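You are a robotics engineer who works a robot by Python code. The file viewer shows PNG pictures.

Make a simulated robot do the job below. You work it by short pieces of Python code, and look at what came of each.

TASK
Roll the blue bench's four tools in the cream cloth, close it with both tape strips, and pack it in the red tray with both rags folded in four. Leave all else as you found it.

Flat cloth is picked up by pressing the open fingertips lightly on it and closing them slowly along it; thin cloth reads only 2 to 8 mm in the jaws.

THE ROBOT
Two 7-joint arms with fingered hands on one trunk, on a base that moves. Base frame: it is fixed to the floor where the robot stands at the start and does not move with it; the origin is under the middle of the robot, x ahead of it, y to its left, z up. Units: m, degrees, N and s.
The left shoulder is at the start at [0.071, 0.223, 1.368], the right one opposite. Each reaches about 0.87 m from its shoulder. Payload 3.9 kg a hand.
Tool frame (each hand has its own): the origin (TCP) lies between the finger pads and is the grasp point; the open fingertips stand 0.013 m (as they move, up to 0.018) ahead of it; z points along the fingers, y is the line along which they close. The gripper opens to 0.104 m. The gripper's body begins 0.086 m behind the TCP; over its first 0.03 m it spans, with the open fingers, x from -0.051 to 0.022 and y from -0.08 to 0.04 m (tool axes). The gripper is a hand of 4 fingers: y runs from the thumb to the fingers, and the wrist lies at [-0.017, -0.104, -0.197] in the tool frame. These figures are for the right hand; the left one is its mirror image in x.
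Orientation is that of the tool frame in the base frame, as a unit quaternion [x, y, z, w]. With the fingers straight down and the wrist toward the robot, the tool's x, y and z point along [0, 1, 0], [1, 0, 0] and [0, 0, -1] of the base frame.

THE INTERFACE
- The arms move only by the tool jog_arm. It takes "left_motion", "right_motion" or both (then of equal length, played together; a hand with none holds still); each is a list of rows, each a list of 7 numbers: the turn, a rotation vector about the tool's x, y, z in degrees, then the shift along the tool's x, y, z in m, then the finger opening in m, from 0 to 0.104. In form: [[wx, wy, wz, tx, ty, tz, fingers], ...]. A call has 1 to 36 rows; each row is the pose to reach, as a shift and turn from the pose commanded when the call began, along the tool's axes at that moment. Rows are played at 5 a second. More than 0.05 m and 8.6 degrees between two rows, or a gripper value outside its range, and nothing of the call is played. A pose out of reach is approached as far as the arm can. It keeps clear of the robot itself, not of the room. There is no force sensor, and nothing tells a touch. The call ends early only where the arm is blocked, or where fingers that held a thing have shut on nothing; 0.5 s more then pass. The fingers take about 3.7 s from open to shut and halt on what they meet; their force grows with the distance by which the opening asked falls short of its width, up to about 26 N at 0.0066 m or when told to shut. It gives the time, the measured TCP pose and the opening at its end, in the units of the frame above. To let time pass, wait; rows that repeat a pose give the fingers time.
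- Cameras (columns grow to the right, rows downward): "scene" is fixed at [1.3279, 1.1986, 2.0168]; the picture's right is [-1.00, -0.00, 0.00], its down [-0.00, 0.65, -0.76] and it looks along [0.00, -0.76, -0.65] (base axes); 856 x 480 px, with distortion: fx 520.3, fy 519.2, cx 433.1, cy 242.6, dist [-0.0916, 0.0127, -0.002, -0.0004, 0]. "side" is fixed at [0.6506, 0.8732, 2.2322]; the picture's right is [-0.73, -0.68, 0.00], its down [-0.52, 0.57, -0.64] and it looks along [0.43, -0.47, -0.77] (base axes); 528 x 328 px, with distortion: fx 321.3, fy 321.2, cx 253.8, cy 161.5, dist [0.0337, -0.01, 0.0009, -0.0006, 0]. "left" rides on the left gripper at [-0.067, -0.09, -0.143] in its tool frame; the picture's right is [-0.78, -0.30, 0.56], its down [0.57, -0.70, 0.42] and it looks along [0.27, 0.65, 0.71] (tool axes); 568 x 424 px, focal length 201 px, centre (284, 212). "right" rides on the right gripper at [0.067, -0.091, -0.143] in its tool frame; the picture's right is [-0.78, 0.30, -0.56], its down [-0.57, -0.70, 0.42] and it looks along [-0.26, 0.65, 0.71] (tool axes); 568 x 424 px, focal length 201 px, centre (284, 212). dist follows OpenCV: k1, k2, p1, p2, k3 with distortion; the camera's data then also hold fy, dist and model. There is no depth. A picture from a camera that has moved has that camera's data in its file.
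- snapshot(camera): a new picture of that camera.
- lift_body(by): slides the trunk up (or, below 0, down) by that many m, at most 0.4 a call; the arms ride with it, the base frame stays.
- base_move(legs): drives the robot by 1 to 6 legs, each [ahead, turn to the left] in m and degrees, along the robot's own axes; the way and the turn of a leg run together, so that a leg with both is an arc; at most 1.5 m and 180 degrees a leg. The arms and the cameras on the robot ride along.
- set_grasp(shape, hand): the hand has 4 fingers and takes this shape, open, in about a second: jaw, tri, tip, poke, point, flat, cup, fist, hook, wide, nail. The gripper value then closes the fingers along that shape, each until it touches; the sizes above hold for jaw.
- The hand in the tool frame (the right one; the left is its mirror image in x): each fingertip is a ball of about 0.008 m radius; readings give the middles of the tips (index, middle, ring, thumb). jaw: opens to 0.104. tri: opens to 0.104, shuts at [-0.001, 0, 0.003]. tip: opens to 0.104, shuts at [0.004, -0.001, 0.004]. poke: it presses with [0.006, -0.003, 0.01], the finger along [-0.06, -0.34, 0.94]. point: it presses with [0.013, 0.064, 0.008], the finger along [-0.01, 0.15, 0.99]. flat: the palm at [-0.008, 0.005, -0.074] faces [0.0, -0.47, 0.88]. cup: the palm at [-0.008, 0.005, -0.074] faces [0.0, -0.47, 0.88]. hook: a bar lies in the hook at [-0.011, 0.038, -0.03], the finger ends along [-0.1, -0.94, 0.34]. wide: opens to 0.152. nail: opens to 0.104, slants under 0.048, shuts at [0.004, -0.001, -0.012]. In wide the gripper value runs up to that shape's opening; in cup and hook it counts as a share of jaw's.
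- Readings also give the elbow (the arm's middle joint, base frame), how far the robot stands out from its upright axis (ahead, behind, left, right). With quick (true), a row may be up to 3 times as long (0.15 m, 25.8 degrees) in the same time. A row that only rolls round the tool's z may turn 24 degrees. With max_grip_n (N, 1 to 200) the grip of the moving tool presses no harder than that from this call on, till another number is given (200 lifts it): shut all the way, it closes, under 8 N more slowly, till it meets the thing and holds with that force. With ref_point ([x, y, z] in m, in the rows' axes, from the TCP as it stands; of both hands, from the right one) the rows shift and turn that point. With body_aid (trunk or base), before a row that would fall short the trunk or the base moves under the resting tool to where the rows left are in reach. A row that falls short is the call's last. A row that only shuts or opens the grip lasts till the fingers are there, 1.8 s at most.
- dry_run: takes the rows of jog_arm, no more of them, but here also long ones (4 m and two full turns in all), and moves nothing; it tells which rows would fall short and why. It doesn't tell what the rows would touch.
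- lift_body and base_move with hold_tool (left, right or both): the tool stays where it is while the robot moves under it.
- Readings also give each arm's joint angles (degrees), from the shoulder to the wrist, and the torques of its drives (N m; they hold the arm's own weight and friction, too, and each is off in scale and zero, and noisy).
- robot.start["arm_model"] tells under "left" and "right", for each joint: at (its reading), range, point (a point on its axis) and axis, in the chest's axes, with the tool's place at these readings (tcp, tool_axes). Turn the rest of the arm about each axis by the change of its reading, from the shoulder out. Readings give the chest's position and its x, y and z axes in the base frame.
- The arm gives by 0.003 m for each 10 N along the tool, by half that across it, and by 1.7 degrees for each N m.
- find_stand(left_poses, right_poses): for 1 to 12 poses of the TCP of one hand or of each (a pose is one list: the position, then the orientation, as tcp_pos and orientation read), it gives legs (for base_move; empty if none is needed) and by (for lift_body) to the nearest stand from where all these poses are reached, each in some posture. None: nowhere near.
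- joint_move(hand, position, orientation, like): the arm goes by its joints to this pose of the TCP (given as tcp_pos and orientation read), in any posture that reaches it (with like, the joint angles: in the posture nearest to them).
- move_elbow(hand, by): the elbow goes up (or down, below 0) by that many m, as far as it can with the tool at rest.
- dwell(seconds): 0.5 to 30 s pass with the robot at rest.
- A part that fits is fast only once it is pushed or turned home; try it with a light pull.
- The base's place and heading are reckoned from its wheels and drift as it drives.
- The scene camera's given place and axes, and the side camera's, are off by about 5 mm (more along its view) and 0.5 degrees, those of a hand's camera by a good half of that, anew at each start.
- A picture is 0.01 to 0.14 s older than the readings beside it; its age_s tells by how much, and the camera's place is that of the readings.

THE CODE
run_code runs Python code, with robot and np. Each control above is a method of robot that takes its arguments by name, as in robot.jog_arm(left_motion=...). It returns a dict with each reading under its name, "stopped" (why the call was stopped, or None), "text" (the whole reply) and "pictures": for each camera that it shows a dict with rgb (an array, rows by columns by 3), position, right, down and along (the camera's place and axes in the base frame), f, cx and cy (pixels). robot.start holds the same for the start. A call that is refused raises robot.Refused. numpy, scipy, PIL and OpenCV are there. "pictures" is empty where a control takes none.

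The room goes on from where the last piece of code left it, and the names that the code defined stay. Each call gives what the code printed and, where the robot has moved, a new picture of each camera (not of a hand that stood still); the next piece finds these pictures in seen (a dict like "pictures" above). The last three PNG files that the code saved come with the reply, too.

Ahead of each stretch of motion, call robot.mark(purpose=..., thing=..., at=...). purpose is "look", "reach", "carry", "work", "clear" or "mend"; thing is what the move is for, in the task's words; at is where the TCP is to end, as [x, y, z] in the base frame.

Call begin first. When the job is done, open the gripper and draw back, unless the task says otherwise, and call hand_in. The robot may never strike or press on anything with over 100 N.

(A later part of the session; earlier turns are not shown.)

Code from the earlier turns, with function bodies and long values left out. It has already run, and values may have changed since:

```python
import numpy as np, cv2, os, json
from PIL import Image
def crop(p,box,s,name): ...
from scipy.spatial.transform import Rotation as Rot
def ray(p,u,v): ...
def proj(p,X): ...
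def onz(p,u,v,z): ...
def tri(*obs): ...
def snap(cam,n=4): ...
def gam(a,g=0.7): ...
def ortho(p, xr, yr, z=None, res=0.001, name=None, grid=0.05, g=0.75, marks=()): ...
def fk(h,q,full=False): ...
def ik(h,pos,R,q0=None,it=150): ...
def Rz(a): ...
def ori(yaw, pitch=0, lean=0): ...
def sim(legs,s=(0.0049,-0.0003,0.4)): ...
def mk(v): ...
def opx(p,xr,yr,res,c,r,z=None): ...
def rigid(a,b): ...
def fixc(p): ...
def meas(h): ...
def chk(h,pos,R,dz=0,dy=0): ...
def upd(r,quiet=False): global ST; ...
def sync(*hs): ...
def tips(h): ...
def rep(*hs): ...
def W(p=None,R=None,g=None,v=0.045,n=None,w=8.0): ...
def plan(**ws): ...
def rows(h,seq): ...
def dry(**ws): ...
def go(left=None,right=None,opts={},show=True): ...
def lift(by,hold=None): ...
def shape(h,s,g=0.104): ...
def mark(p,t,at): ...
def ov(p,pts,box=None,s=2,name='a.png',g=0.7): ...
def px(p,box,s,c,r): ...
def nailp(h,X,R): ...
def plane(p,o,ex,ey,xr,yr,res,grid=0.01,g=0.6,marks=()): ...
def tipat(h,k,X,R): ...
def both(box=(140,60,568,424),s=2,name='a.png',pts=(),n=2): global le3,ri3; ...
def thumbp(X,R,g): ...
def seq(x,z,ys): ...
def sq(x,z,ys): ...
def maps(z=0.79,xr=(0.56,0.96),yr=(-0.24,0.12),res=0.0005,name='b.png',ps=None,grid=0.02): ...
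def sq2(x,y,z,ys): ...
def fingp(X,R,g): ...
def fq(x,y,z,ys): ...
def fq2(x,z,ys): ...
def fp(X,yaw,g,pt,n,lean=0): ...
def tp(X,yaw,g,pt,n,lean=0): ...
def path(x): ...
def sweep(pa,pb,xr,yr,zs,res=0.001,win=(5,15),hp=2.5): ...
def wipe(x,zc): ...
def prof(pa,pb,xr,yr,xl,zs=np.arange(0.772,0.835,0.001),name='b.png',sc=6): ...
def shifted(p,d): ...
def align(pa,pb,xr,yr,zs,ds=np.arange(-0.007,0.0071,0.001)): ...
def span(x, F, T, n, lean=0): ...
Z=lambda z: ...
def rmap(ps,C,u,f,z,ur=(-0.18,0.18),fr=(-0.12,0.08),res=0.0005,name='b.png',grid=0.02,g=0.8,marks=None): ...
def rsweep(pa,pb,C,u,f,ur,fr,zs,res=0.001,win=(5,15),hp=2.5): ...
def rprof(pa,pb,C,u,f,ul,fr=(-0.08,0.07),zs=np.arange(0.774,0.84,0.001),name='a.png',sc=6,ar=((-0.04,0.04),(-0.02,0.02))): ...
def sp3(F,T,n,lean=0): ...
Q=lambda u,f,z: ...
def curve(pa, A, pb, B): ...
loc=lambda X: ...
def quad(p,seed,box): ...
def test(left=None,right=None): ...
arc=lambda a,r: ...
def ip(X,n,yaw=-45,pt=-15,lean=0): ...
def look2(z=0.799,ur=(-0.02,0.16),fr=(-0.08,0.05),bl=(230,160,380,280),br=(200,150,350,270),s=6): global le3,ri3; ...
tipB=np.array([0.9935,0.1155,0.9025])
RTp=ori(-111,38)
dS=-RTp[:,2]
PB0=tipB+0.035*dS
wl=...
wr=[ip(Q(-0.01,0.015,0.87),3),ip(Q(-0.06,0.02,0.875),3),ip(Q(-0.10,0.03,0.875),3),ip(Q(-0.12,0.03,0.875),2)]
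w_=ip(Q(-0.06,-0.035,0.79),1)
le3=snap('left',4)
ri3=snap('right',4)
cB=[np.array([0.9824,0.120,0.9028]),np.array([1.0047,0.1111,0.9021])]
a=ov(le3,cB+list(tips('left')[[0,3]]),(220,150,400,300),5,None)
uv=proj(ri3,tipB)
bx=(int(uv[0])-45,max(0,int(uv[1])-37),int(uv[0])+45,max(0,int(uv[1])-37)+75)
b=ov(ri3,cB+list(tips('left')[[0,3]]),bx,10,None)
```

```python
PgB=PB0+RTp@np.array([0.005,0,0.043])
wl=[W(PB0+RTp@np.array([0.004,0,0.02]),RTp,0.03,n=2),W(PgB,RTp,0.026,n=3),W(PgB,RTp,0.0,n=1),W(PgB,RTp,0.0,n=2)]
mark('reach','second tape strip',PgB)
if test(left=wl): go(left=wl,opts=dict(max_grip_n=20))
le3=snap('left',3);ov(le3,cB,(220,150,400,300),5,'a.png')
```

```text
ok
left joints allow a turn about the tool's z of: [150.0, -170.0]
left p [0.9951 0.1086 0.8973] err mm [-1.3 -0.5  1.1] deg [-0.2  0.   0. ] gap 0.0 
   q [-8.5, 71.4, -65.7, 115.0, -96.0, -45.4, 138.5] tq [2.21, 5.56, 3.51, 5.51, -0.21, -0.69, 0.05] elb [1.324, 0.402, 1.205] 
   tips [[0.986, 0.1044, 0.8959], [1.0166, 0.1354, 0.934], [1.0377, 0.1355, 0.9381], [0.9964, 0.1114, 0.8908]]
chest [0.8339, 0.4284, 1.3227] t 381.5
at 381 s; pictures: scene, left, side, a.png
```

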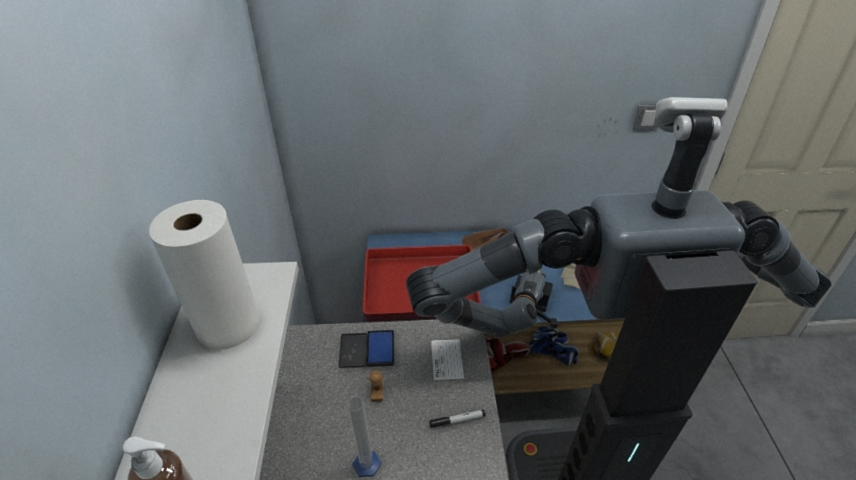

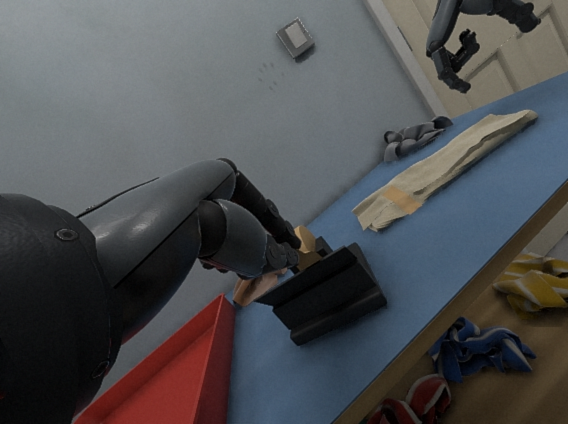

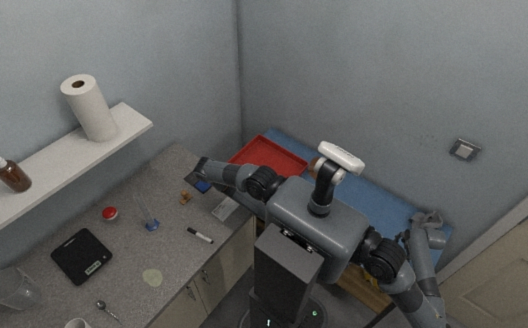

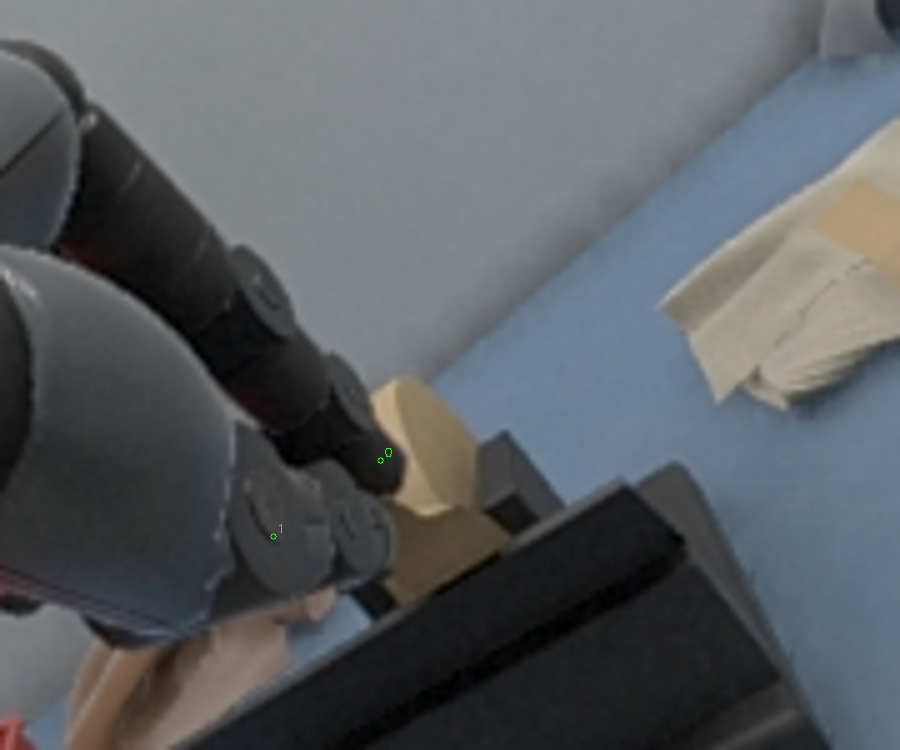

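```python
le3=snap('left',8);ov(le3,[],(270,220,335,285),14,'a.png',g=0.55)
r=robot.snapshot(camera='left');print(r['text'][:900])
p,R=meas('left');print((tips('left')-p)@R, (np.array(cB)-p)@R)
```

```text
taken
[[-0.007   0.0048  0.0055]
 [ 0.0105 -0.003  -0.0491]
 [ 0.0302 -0.0065 -0.057 ]
 [ 0.0002 -0.0064  0.0032]] [[-0.0159 -0.0014 -0.0081]
 [ 0.0081 -0.0016 -0.0073]]
at 381 s; pictures: a.png
```

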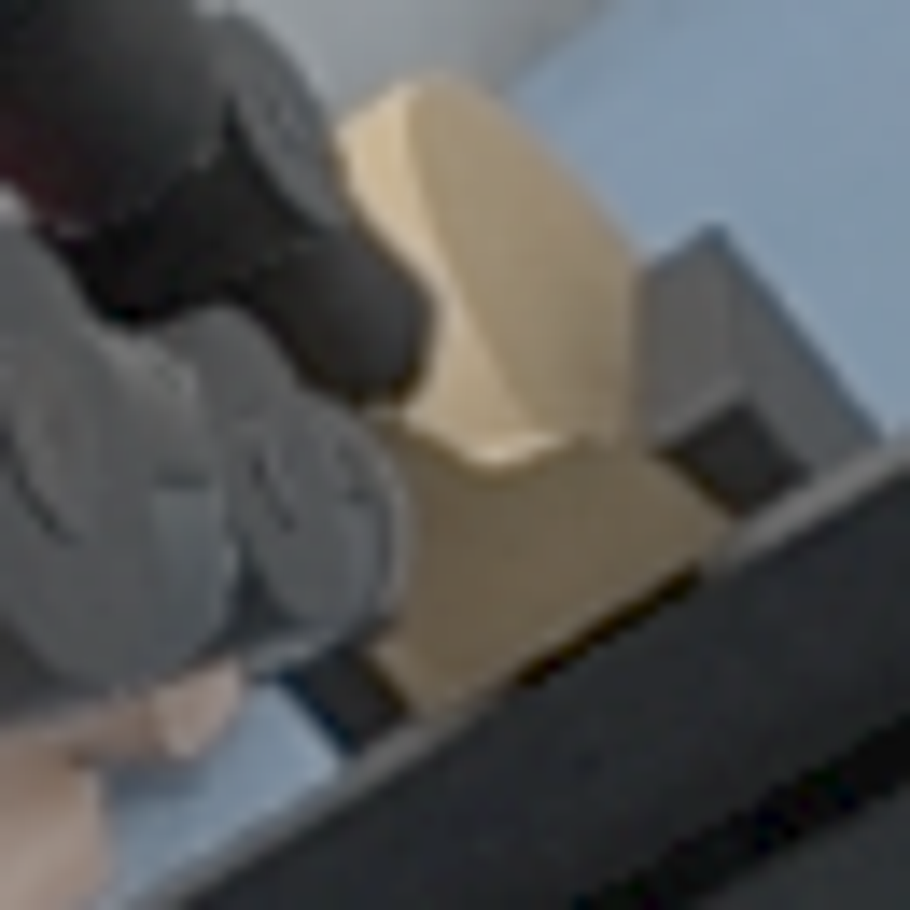

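```python
pts=[cB[0]-dS*s for s in (0,0.01,0.02,0.03,0.04,0.05,0.06)]+[cB[1]-dS*s for s in (0,0.02,0.04,0.05,0.06)]+list(tips('left')[[0,3]])
ov(le3,pts,(270,220,335,285),14,'a.png',g=0.55)
sc=snap('scene',6);Image.fromarray(gam(sc['rgb'],0.6)[255:335,495:575]).resize((880,880),Image.BICUBIC).save('b.png')
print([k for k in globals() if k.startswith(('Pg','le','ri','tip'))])
```

```text
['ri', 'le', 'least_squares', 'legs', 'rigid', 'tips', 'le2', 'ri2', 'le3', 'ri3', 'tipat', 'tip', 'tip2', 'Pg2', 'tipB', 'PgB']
at 381 s; pictures: a.png, b.png
```

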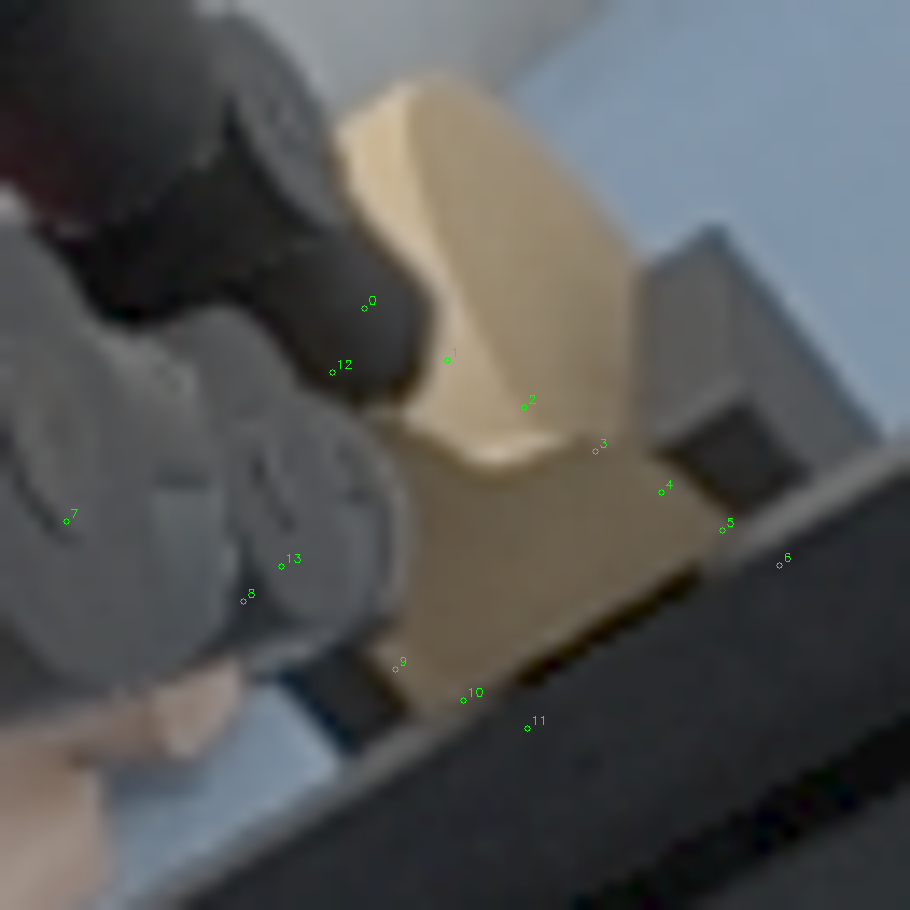

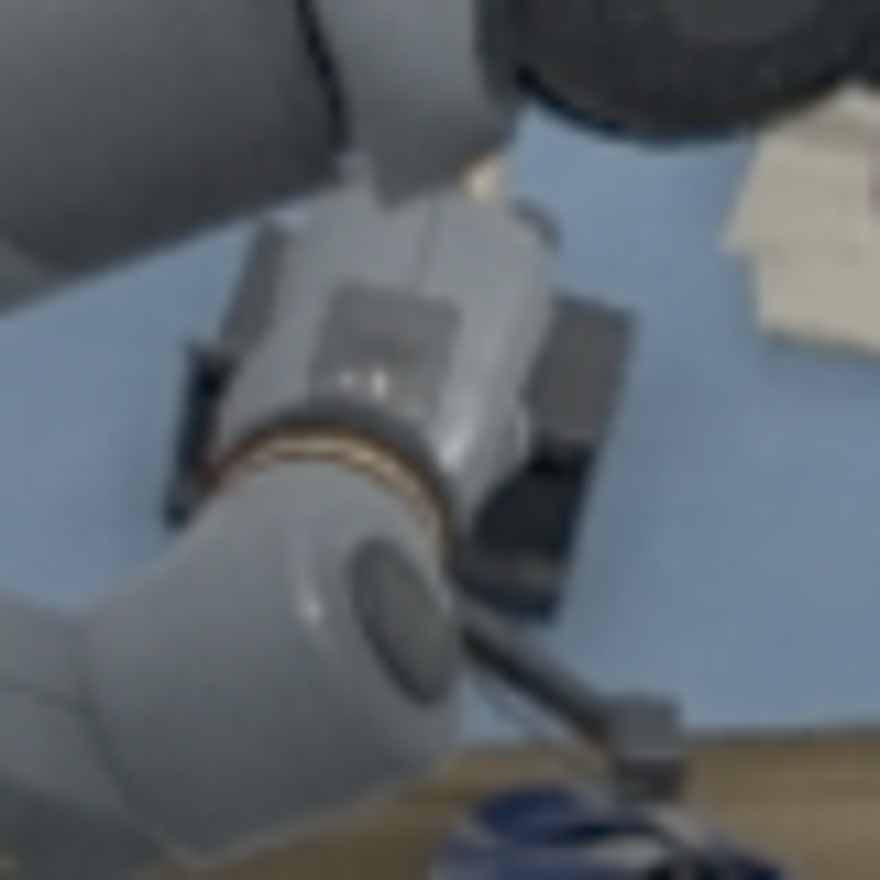

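```python
def arc(a,r): a=np.radians(a);return PgB+RTp@np.array([0,r*np.sin(a),0.061-r*np.cos(a)])
mark('carry','second tape strip',arc(55,0.085))
wl=[W(arc(18,0.061),ori(-111,33),0.0,n=3)]
if test(left=wl): go(left=wl)
le3=snap('left',4);ov(le3,[],(260,210,350,300),10,'a.png',g=0.55)
```

```text
ok
left joints allow a turn about the tool's z of: [140.0, -150.0]
left p [0.9897 0.0933 0.906 ] err mm [-0.7 -0.2  0.6] deg [-0.2  0.3  0. ] gap 0.0 
   q [-7.9, 72.0, -63.6, 119.0, -85.4, -39.8, 129.8] tq [2.85, 5.69, 4.25, 6.57, -0.35, -0.83, 0.04] elb [1.326, 0.3979, 1.208] 
   tips [[0.9811, 0.0902, 0.9048], [1.0113, 0.1203, 0.9525], [1.0313, 0.1193, 0.9563], [0.9912, 0.0966, 0.8998]]
chest [0.8339, 0.4282, 1.3227] t 382.6
at 383 s; pictures: scene, left, side, a.png
```

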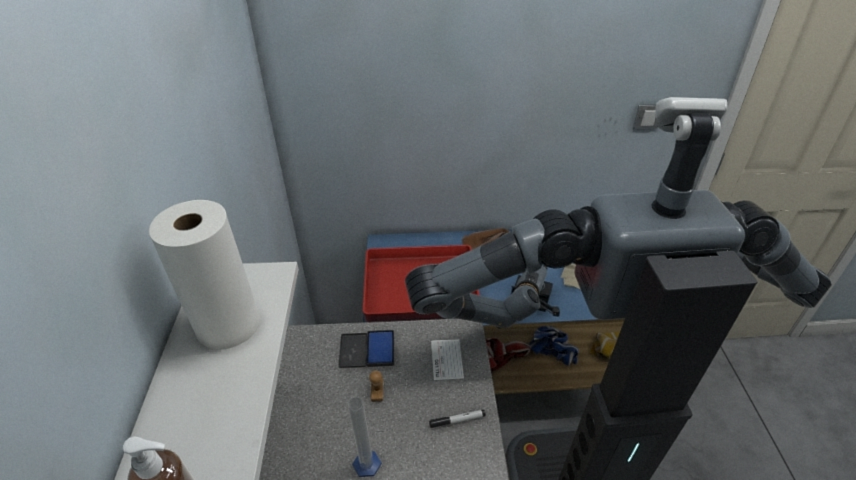

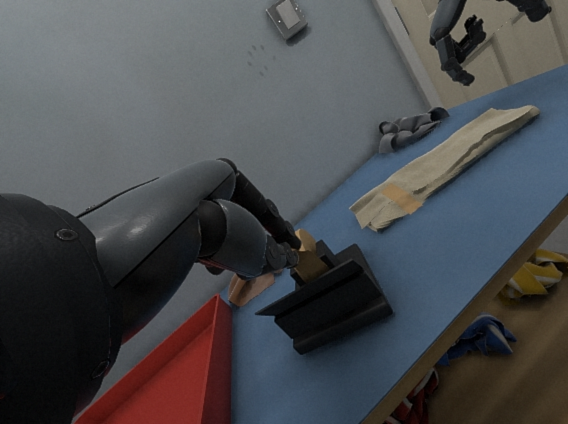

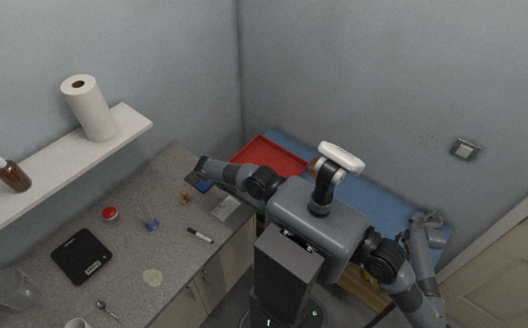

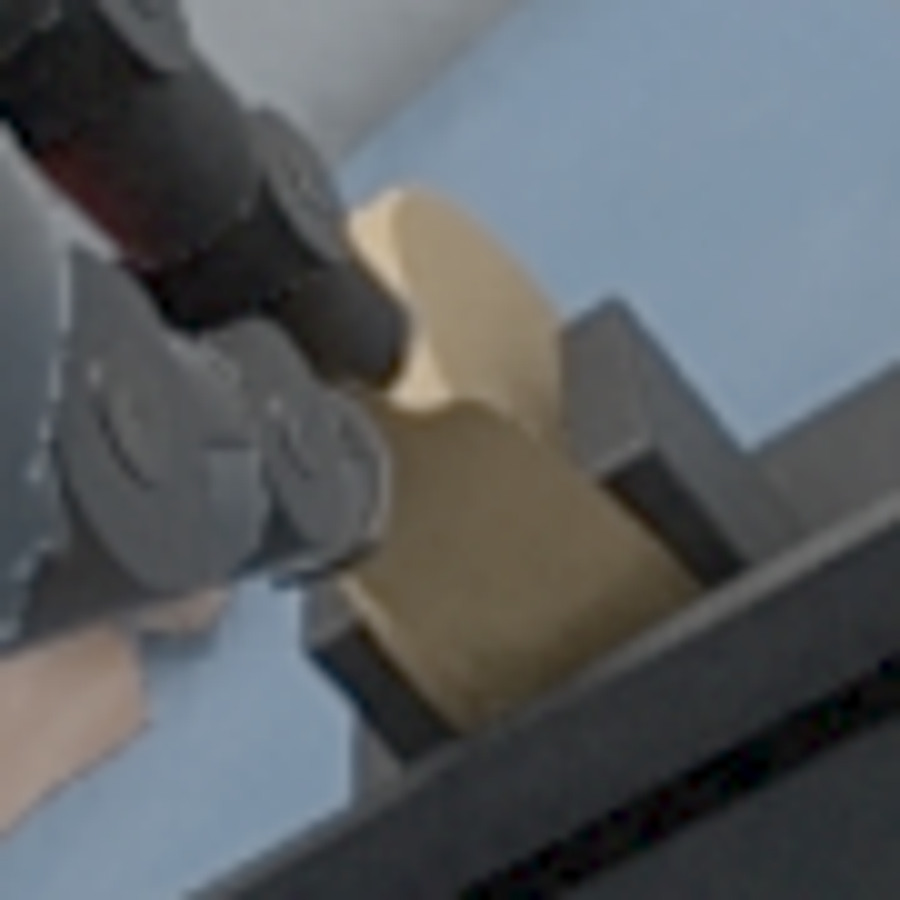

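```python
wl=[W(arc(36,0.061),ori(-111,29),0.0,n=2),W(arc(52,0.062),ori(-111,25),0.0,n=2),W(arc(55,0.085),ori(-111,23),0.0,n=4)]
if test(left=wl): go(left=wl)
le3=snap('left',4);ov(le3,[],(240,190,400,350),6,'a.png',g=0.55)
```

```text
ok
left joints allow a turn about the tool's z of: [330.0, -140.0]
left p [0.9739 0.0509 0.9311] err mm [-0.1  0.1  1.7] deg [-0.1 -0.1  0.1] gap 0.0 
   q [0.4, 70.7, -64.8, 127.7, -48.9, -38.1, 98.3] tq [4.23, 5.53, 4.48, 6.43, -0.66, -0.15, 0.03] elb [1.3249, 0.3681, 1.2019] 
   tips [[0.9654, 0.0481, 0.9288], [0.992, 0.0699, 0.9828], [1.0117, 0.0682, 0.9877], [0.9772, 0.0543, 0.9258]]
chest [0.8339, 0.4284, 1.3227] t 385.3
at 385 s; pictures: scene, left, side, a.png
```

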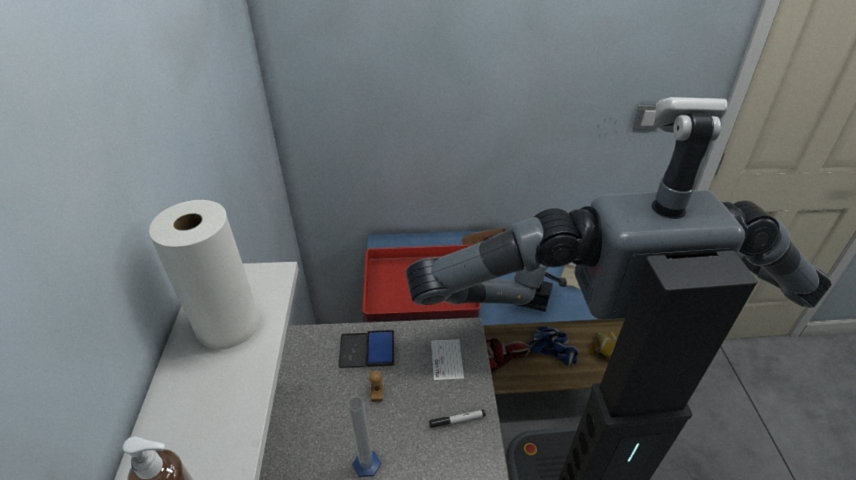

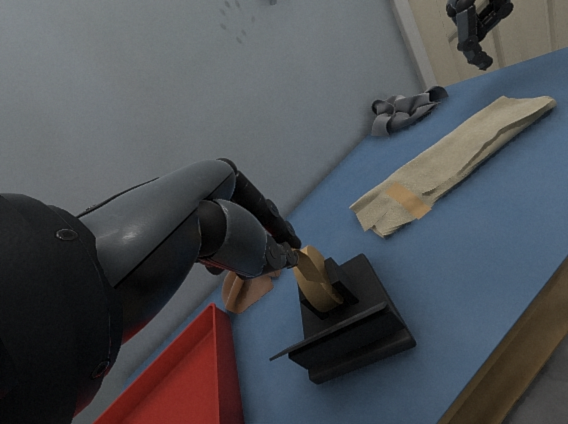

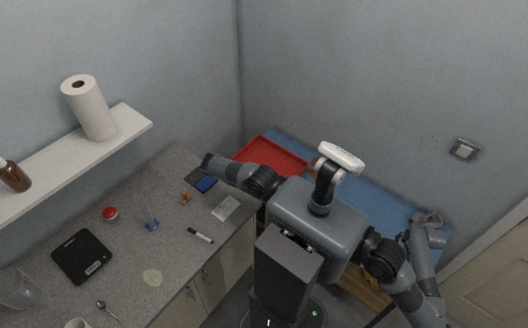

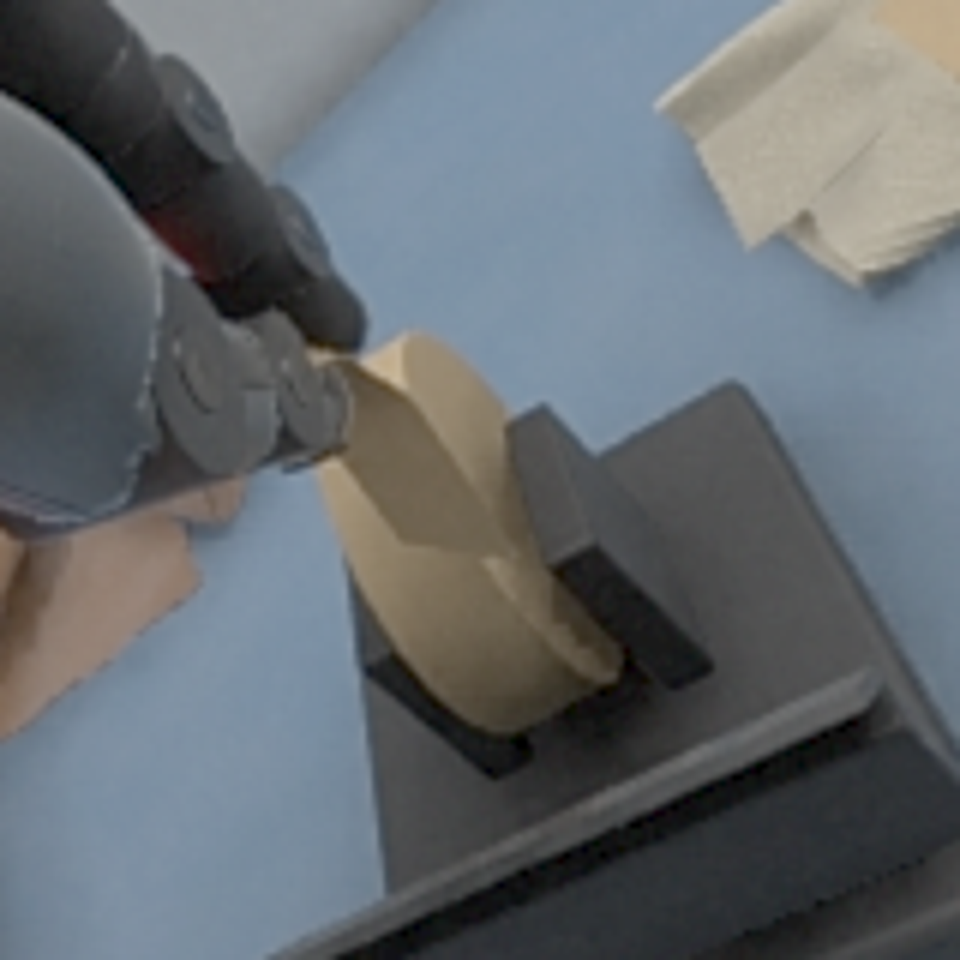

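```python
UB=-0.06
wl=[W(np.array([0.945,0.04,0.952]),ori(-110,27),0.0,n=2),W(np.array([0.86,0.03,0.945]),ori(-109,38),0.0,n=3),W(Q(UB+0.05,-0.015,0.91),ori(-108,48),0.0,n=4),W(Q(UB,-0.008,0.892),ori(-108,52),0.0,n=3)]
mark('carry','second tape strip',Q(UB,-0.008,0.892))
if test(left=wl): go(left=wl)
le3=snap('left',4);ri3=snap('right',4)
bl=(240,190,400,350);br=(170,110,330,270)
Image.fromarray(np.hstack([ov(le3,[],bl,5.5,None,g=0.6),ov(ri3,[],br,5.5,None,g=0.6)])).save('a.png')
```

```text
ok
left joints allow a turn about the tool's z of: [140.0, -20.0]
left p [0.657  0.006  0.8944] err mm [-0.4 -0.1  2.4] deg [-0.1  0.2  0.1] gap 0.0 
   q [14.3, 4.3, -79.5, 67.4, -88.6, -59.2, 117.9] tq [5.57, -6.58, 2.94, 7.39, -0.54, -0.33, 0.01] elb [1.0541, 0.2912, 1.0431] 
   tips [[0.6486, 0.0024, 0.8952], [0.6811, 0.0468, 0.9278], [0.7014, 0.0477, 0.9293], [0.6592, 0.0066, 0.8876]]
chest [0.8344, 0.4284, 1.3234] t 388.3
at 388 s; pictures: scene, left, side, a.png
```

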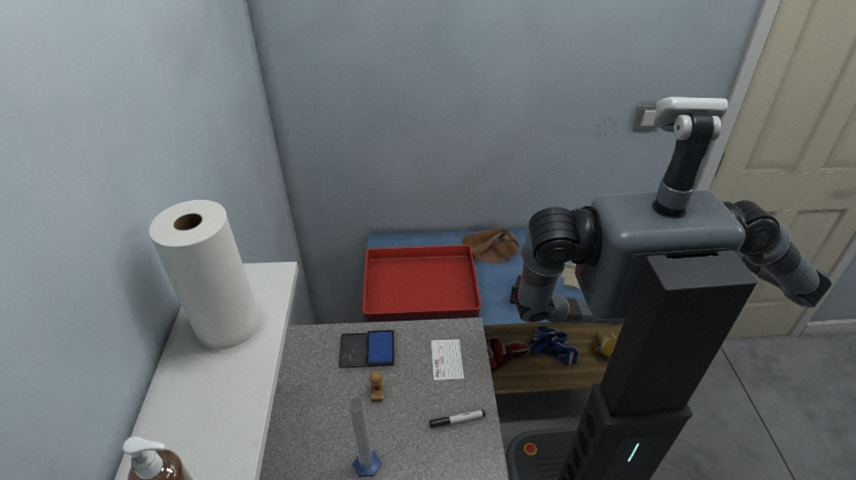

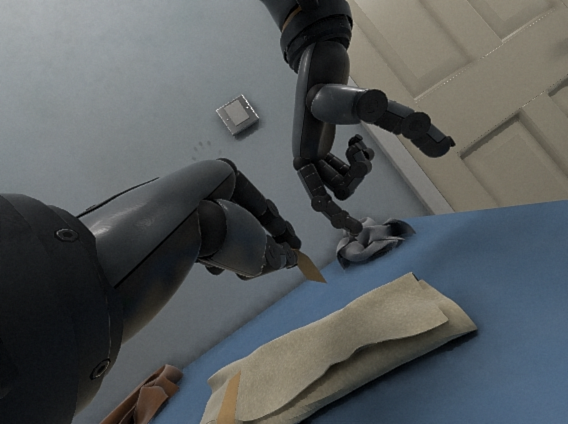

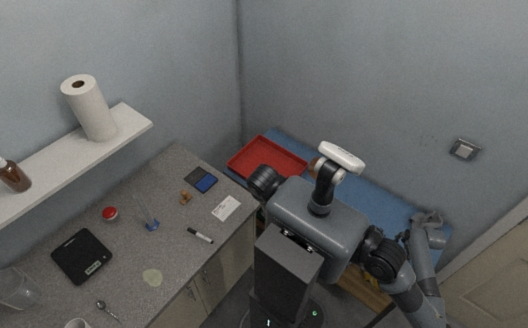

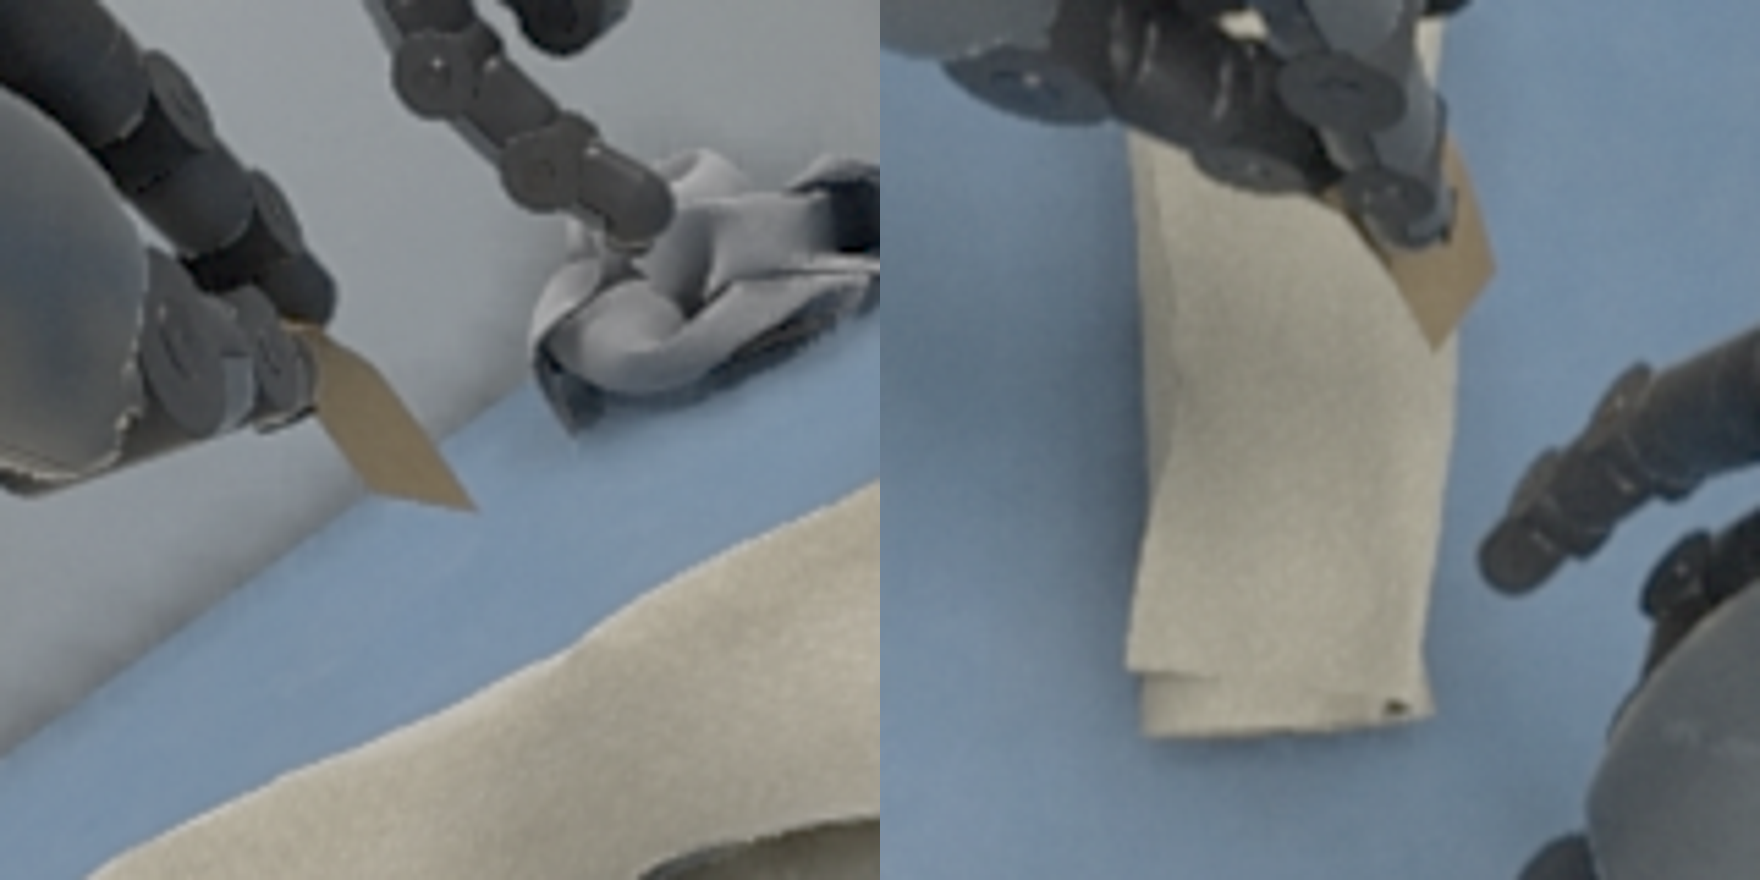

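```python
e1=tri(px(le3,bl,5.5,478,513),px(ri3,br,5.5,1436-880,352));e2=tri(px(le3,bl,5.5,365,490),px(ri3,br,5.5,1497-880,266))
print(loc(e1[0]),e1[1],loc(e2[0]),e2[1],np.linalg.norm(e1[0]-e2[0]))
p,R=meas('left');print(loc(p),(e1[0]-p)@R,(e2[0]-p)@R)
e3=tri(px(le3,bl,5.5,283,322),px(ri3,br,5.5,1322-880,195));print(loc(e3[0]),e3[1],(e3[0]-p)@R)
print(robot.start['arm_model']['left']['range'])
for yw in (-108,-100,-92,-85):
  for ln in (0,10,-10):
    print(yw,ln,chk('left',Q(UB,-0.04,0.825),ori(yw,53,ln)))
```

```text
[-0.0647  0.0252  0.8432] [0.0008, 0.0008] [-0.0459  0.0342  0.8547] [0.0004, 0.0004] 0.02376446927663232
[-0.0603 -0.0077  0.8944] [-0.0042 -0.0202  0.0574] [ 0.0145 -0.0056  0.0574]
[-0.0704 -0.0181  0.8965] [0.0006, 0.0006] [-0.0101 -0.0048 -0.0095]
[[-66.0, 170.0], [-23.0, 147.0], [-147.0, 147.0], [2.0, 144.0], [-164.0, 164.0], [-115.0, 115.0], [-172.0, 172.0]]
-108 0 (array([ 13.,   1., -84.,  52., -95., -65., 132.]), 0.0, array([1.04, 0.3 , 1.04]))
-108 10 (array([ 13.,  -0., -85.,  51., -95., -65., 121.]), 0.0, array([1.03, 0.3 , 1.04]))
-108 -10 (array([ 13.,   1., -84.,  52., -95., -65., 142.]), 0.0, array([1.04, 0.3 , 1.04]))
-100 0 (array([ 10.,  -6., -82.,  45., -94., -71., 130.]), 0.0, array([1.  , 0.31, 1.04]))
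-100 10 (array([ 10.,  -7., -82.,  45., -94., -71., 120.]), 0.0, array([1.  , 0.31, 1.04]))
-100 -10 (array([ 11.,  -5., -82.,  46., -94., -71., 141.]), 0.0, array([1.01, 0.31, 1.04]))
-92 0 (array([  9., -13., -80.,  36., -93., -77., 131.]), 0.0, array([0.97, 0.32, 1.05]))
-92 10 (array([  9., -14., -80.,  35., -93., -77., 120.]), 0.0, array([0.96, 0.32, 1.05]))
-92 -10 (array([  9., -12., -80.,  37., -93., -77., 141.]), 0.0, array([0.97, 0.32, 1.05]))
-85 0 (array([ 17., -19., -99.,  28., -65., -88., 133.]), 0.003, array([0.94, 0.3 , 1.07]))
-85 10 (array([ 17., -20., -99.,  28., -65., -88., 122.]), 0.005, array([0.94, 0.3 , 1.07]))
-85 -10 (array([ 10., -20., -84.,  26., -85., -84., 143.]), 0.0, array([0.93, 0.32, 1.07]))
at 388 s; pictures: none, as the robot has not moved
```

```python
RZ=lambda a:Rot.from_euler('z',a,degrees=True).as_matrix()
RB=lambda pt,a:ori(-108,pt)@RZ(a)
wl=[W(Q(UB+0.003,-0.016,0.868),RB(52,-10),0.0,n=2),W(Q(UB+0.003,-0.017,0.856),RB(52,-14),0.0,n=2),W(Q(UB+0.003,-0.023,0.844),RB(53,-14),0.0,n=2),W(Q(UB+0.003,-0.030,0.833),RB(54,-14),0.0,n=2),W(Q(UB+0.003,-0.035,0.826),RB(55,-14),0.0,n=2)]
wr=[ip(Q(-0.115,0.03,0.872),2),ip(Q(-0.11,0.03,0.868),2),ip(Q(-0.10,0.028,0.86),2),ip(Q(-0.09,0.025,0.852),2),ip(Q(-0.08,0.022,0.845),2)]
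mark('carry','second tape strip',wl[-1]['p'])
if test(left=wl,right=wr): go(left=wl,right=wr)
look2(z=0.806,ur=(-0.15,0.02),fr=(-0.07,0.06),bl=(240,180,390,300),br=(190,140,340,260))
```

```text
left hand would fall short: row 10 (row 10: the arm would meet the robot's body; short by 0.004 m and 0.0 degrees; the last pose is in reach with the trunk moved by -0.05 m; with body_aid the robot looks for a place from which the rows are in reach)
at 388 s; pictures: scene, side, a.png, b.png
```

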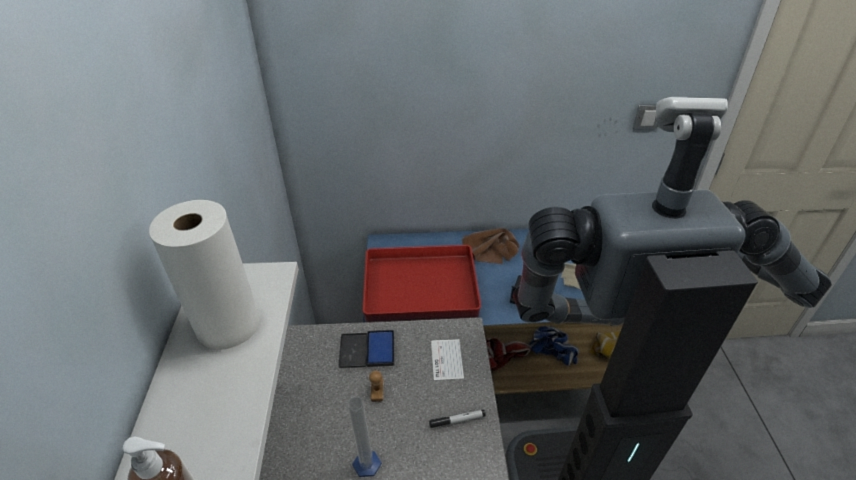

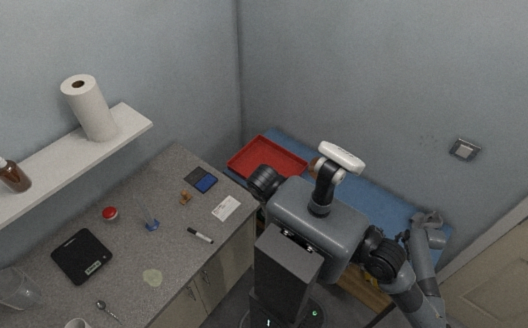

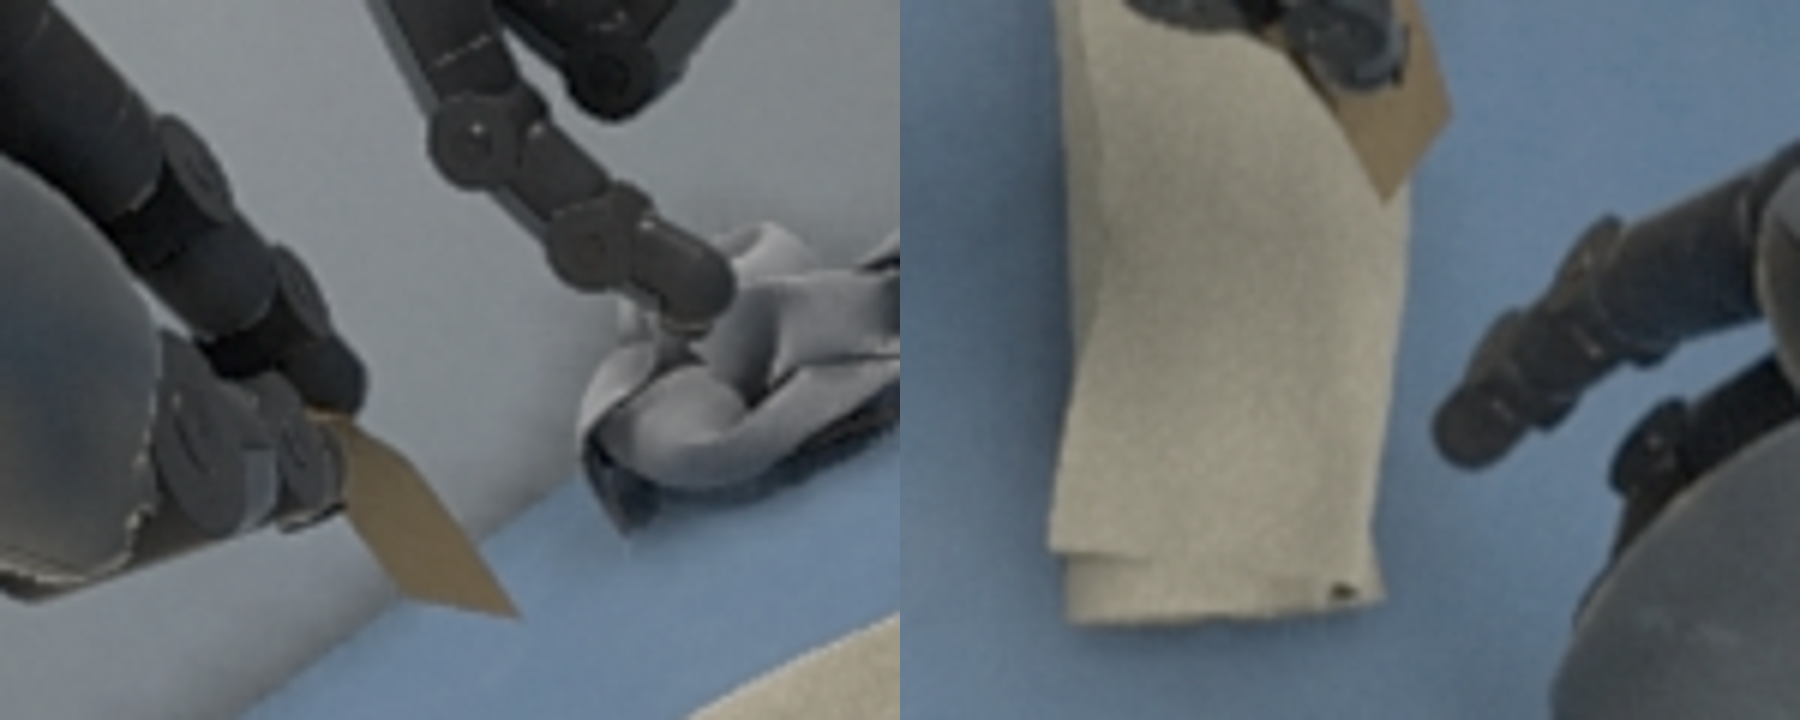

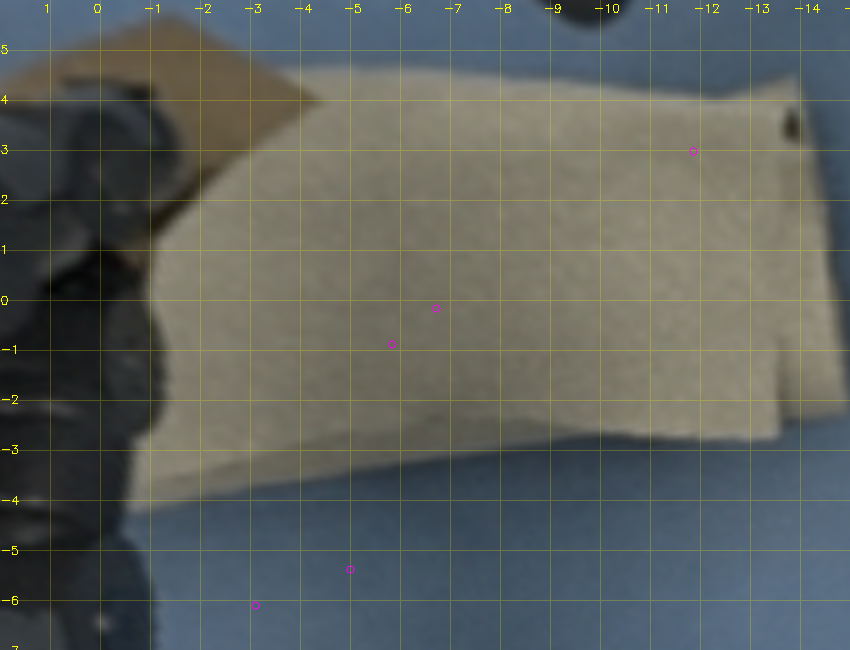

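```python
r=lift(-0.05,'both');print(r['stopped']);rep()
if test(left=wl,right=wr): go(left=wl,right=wr)
look2(z=0.806,ur=(-0.15,0.02),fr=(-0.07,0.06),bl=(240,180,390,300),br=(190,140,340,260))
```

```text
None
left p [0.6568 0.0056 0.894 ] err mm [0. 0. 0.] deg [0. 0. 0.] gap 0.0 
   q [13.3, 6.8, -78.0, 78.8, -84.1, -58.1, 107.5] tq [6.23, -7.15, 2.93, 7.19, -0.75, -0.28, 0.12] elb [1.067, 0.295, 0.991] 
   tips [[0.6484, 0.002, 0.8948], [0.6808, 0.0464, 0.9275], [0.7011, 0.0473, 0.9291], [0.659, 0.0062, 0.8872]]
right p [0.5519 0.0099 0.8897] err mm [0. 0. 0.] deg [0. 0. 0.] gap 0.0738 
   q [-12.6, 55.7, -9.4, 128.2, 54.4, -72.5, -10.3] tq [6.87, 6.92, 6.26, 4.91, -0.77, 0.49, -0.05] elb [0.377, 0.361, 1.1048] 
   tips [[0.5895, -0.0119, 0.874], [0.5504, -0.0044, 0.9342], [0.5353, -0.0163, 0.9439], [0.5201, 0.0421, 0.8984]]
chest [0.8339, 0.4283, 1.2724] t 389.8
ok
left joints allow a turn about the tool's z of: [170.0, -10.0]|right joints allow a turn about the tool's z of: [130.0, -200.0]
left p [0.6689 0.0309 0.8264] err mm [0.3 0.  0.4] deg [-0.1  0.1 -0. ] gap 0.0 
   q [10.1, 0.7, -81.1, 60.4, -92.1, -70.0, 132.6] tq [5.03, -7.46, 1.78, 6.75, -0.63, -0.35, 0.05] elb [1.0351, 0.3131, 0.9882] 
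   tips [[0.6614, 0.0261, 0.8287], [0.6932, 0.0748, 0.8553], [0.7131, 0.0787, 0.8528], [0.6696, 0.0318, 0.8193]]
right p [0.5931 0.0062 0.8593] err mm [ 0.5  0.8 -0.3] deg [0.  0.1 0.2] gap 0.0738 
   q [-8.2, 51.5, -19.2, 125.9, 45.9, -71.0, -6.4] tq [7.14, 6.37, 6.37, 5.74, -0.66, 0.55, -0.05] elb [0.3939, 0.3459, 1.0831] 
   tips [[0.6307, -0.0154, 0.8434], [0.5919, -0.0079, 0.9039], [0.577, -0.0199, 0.9137], [0.5611, 0.0382, 0.8681]]
chest [0.834, 0.4284, 1.2724] t 392.3
at 393 s; pictures: scene, right, left, side, a.png, b.png
```

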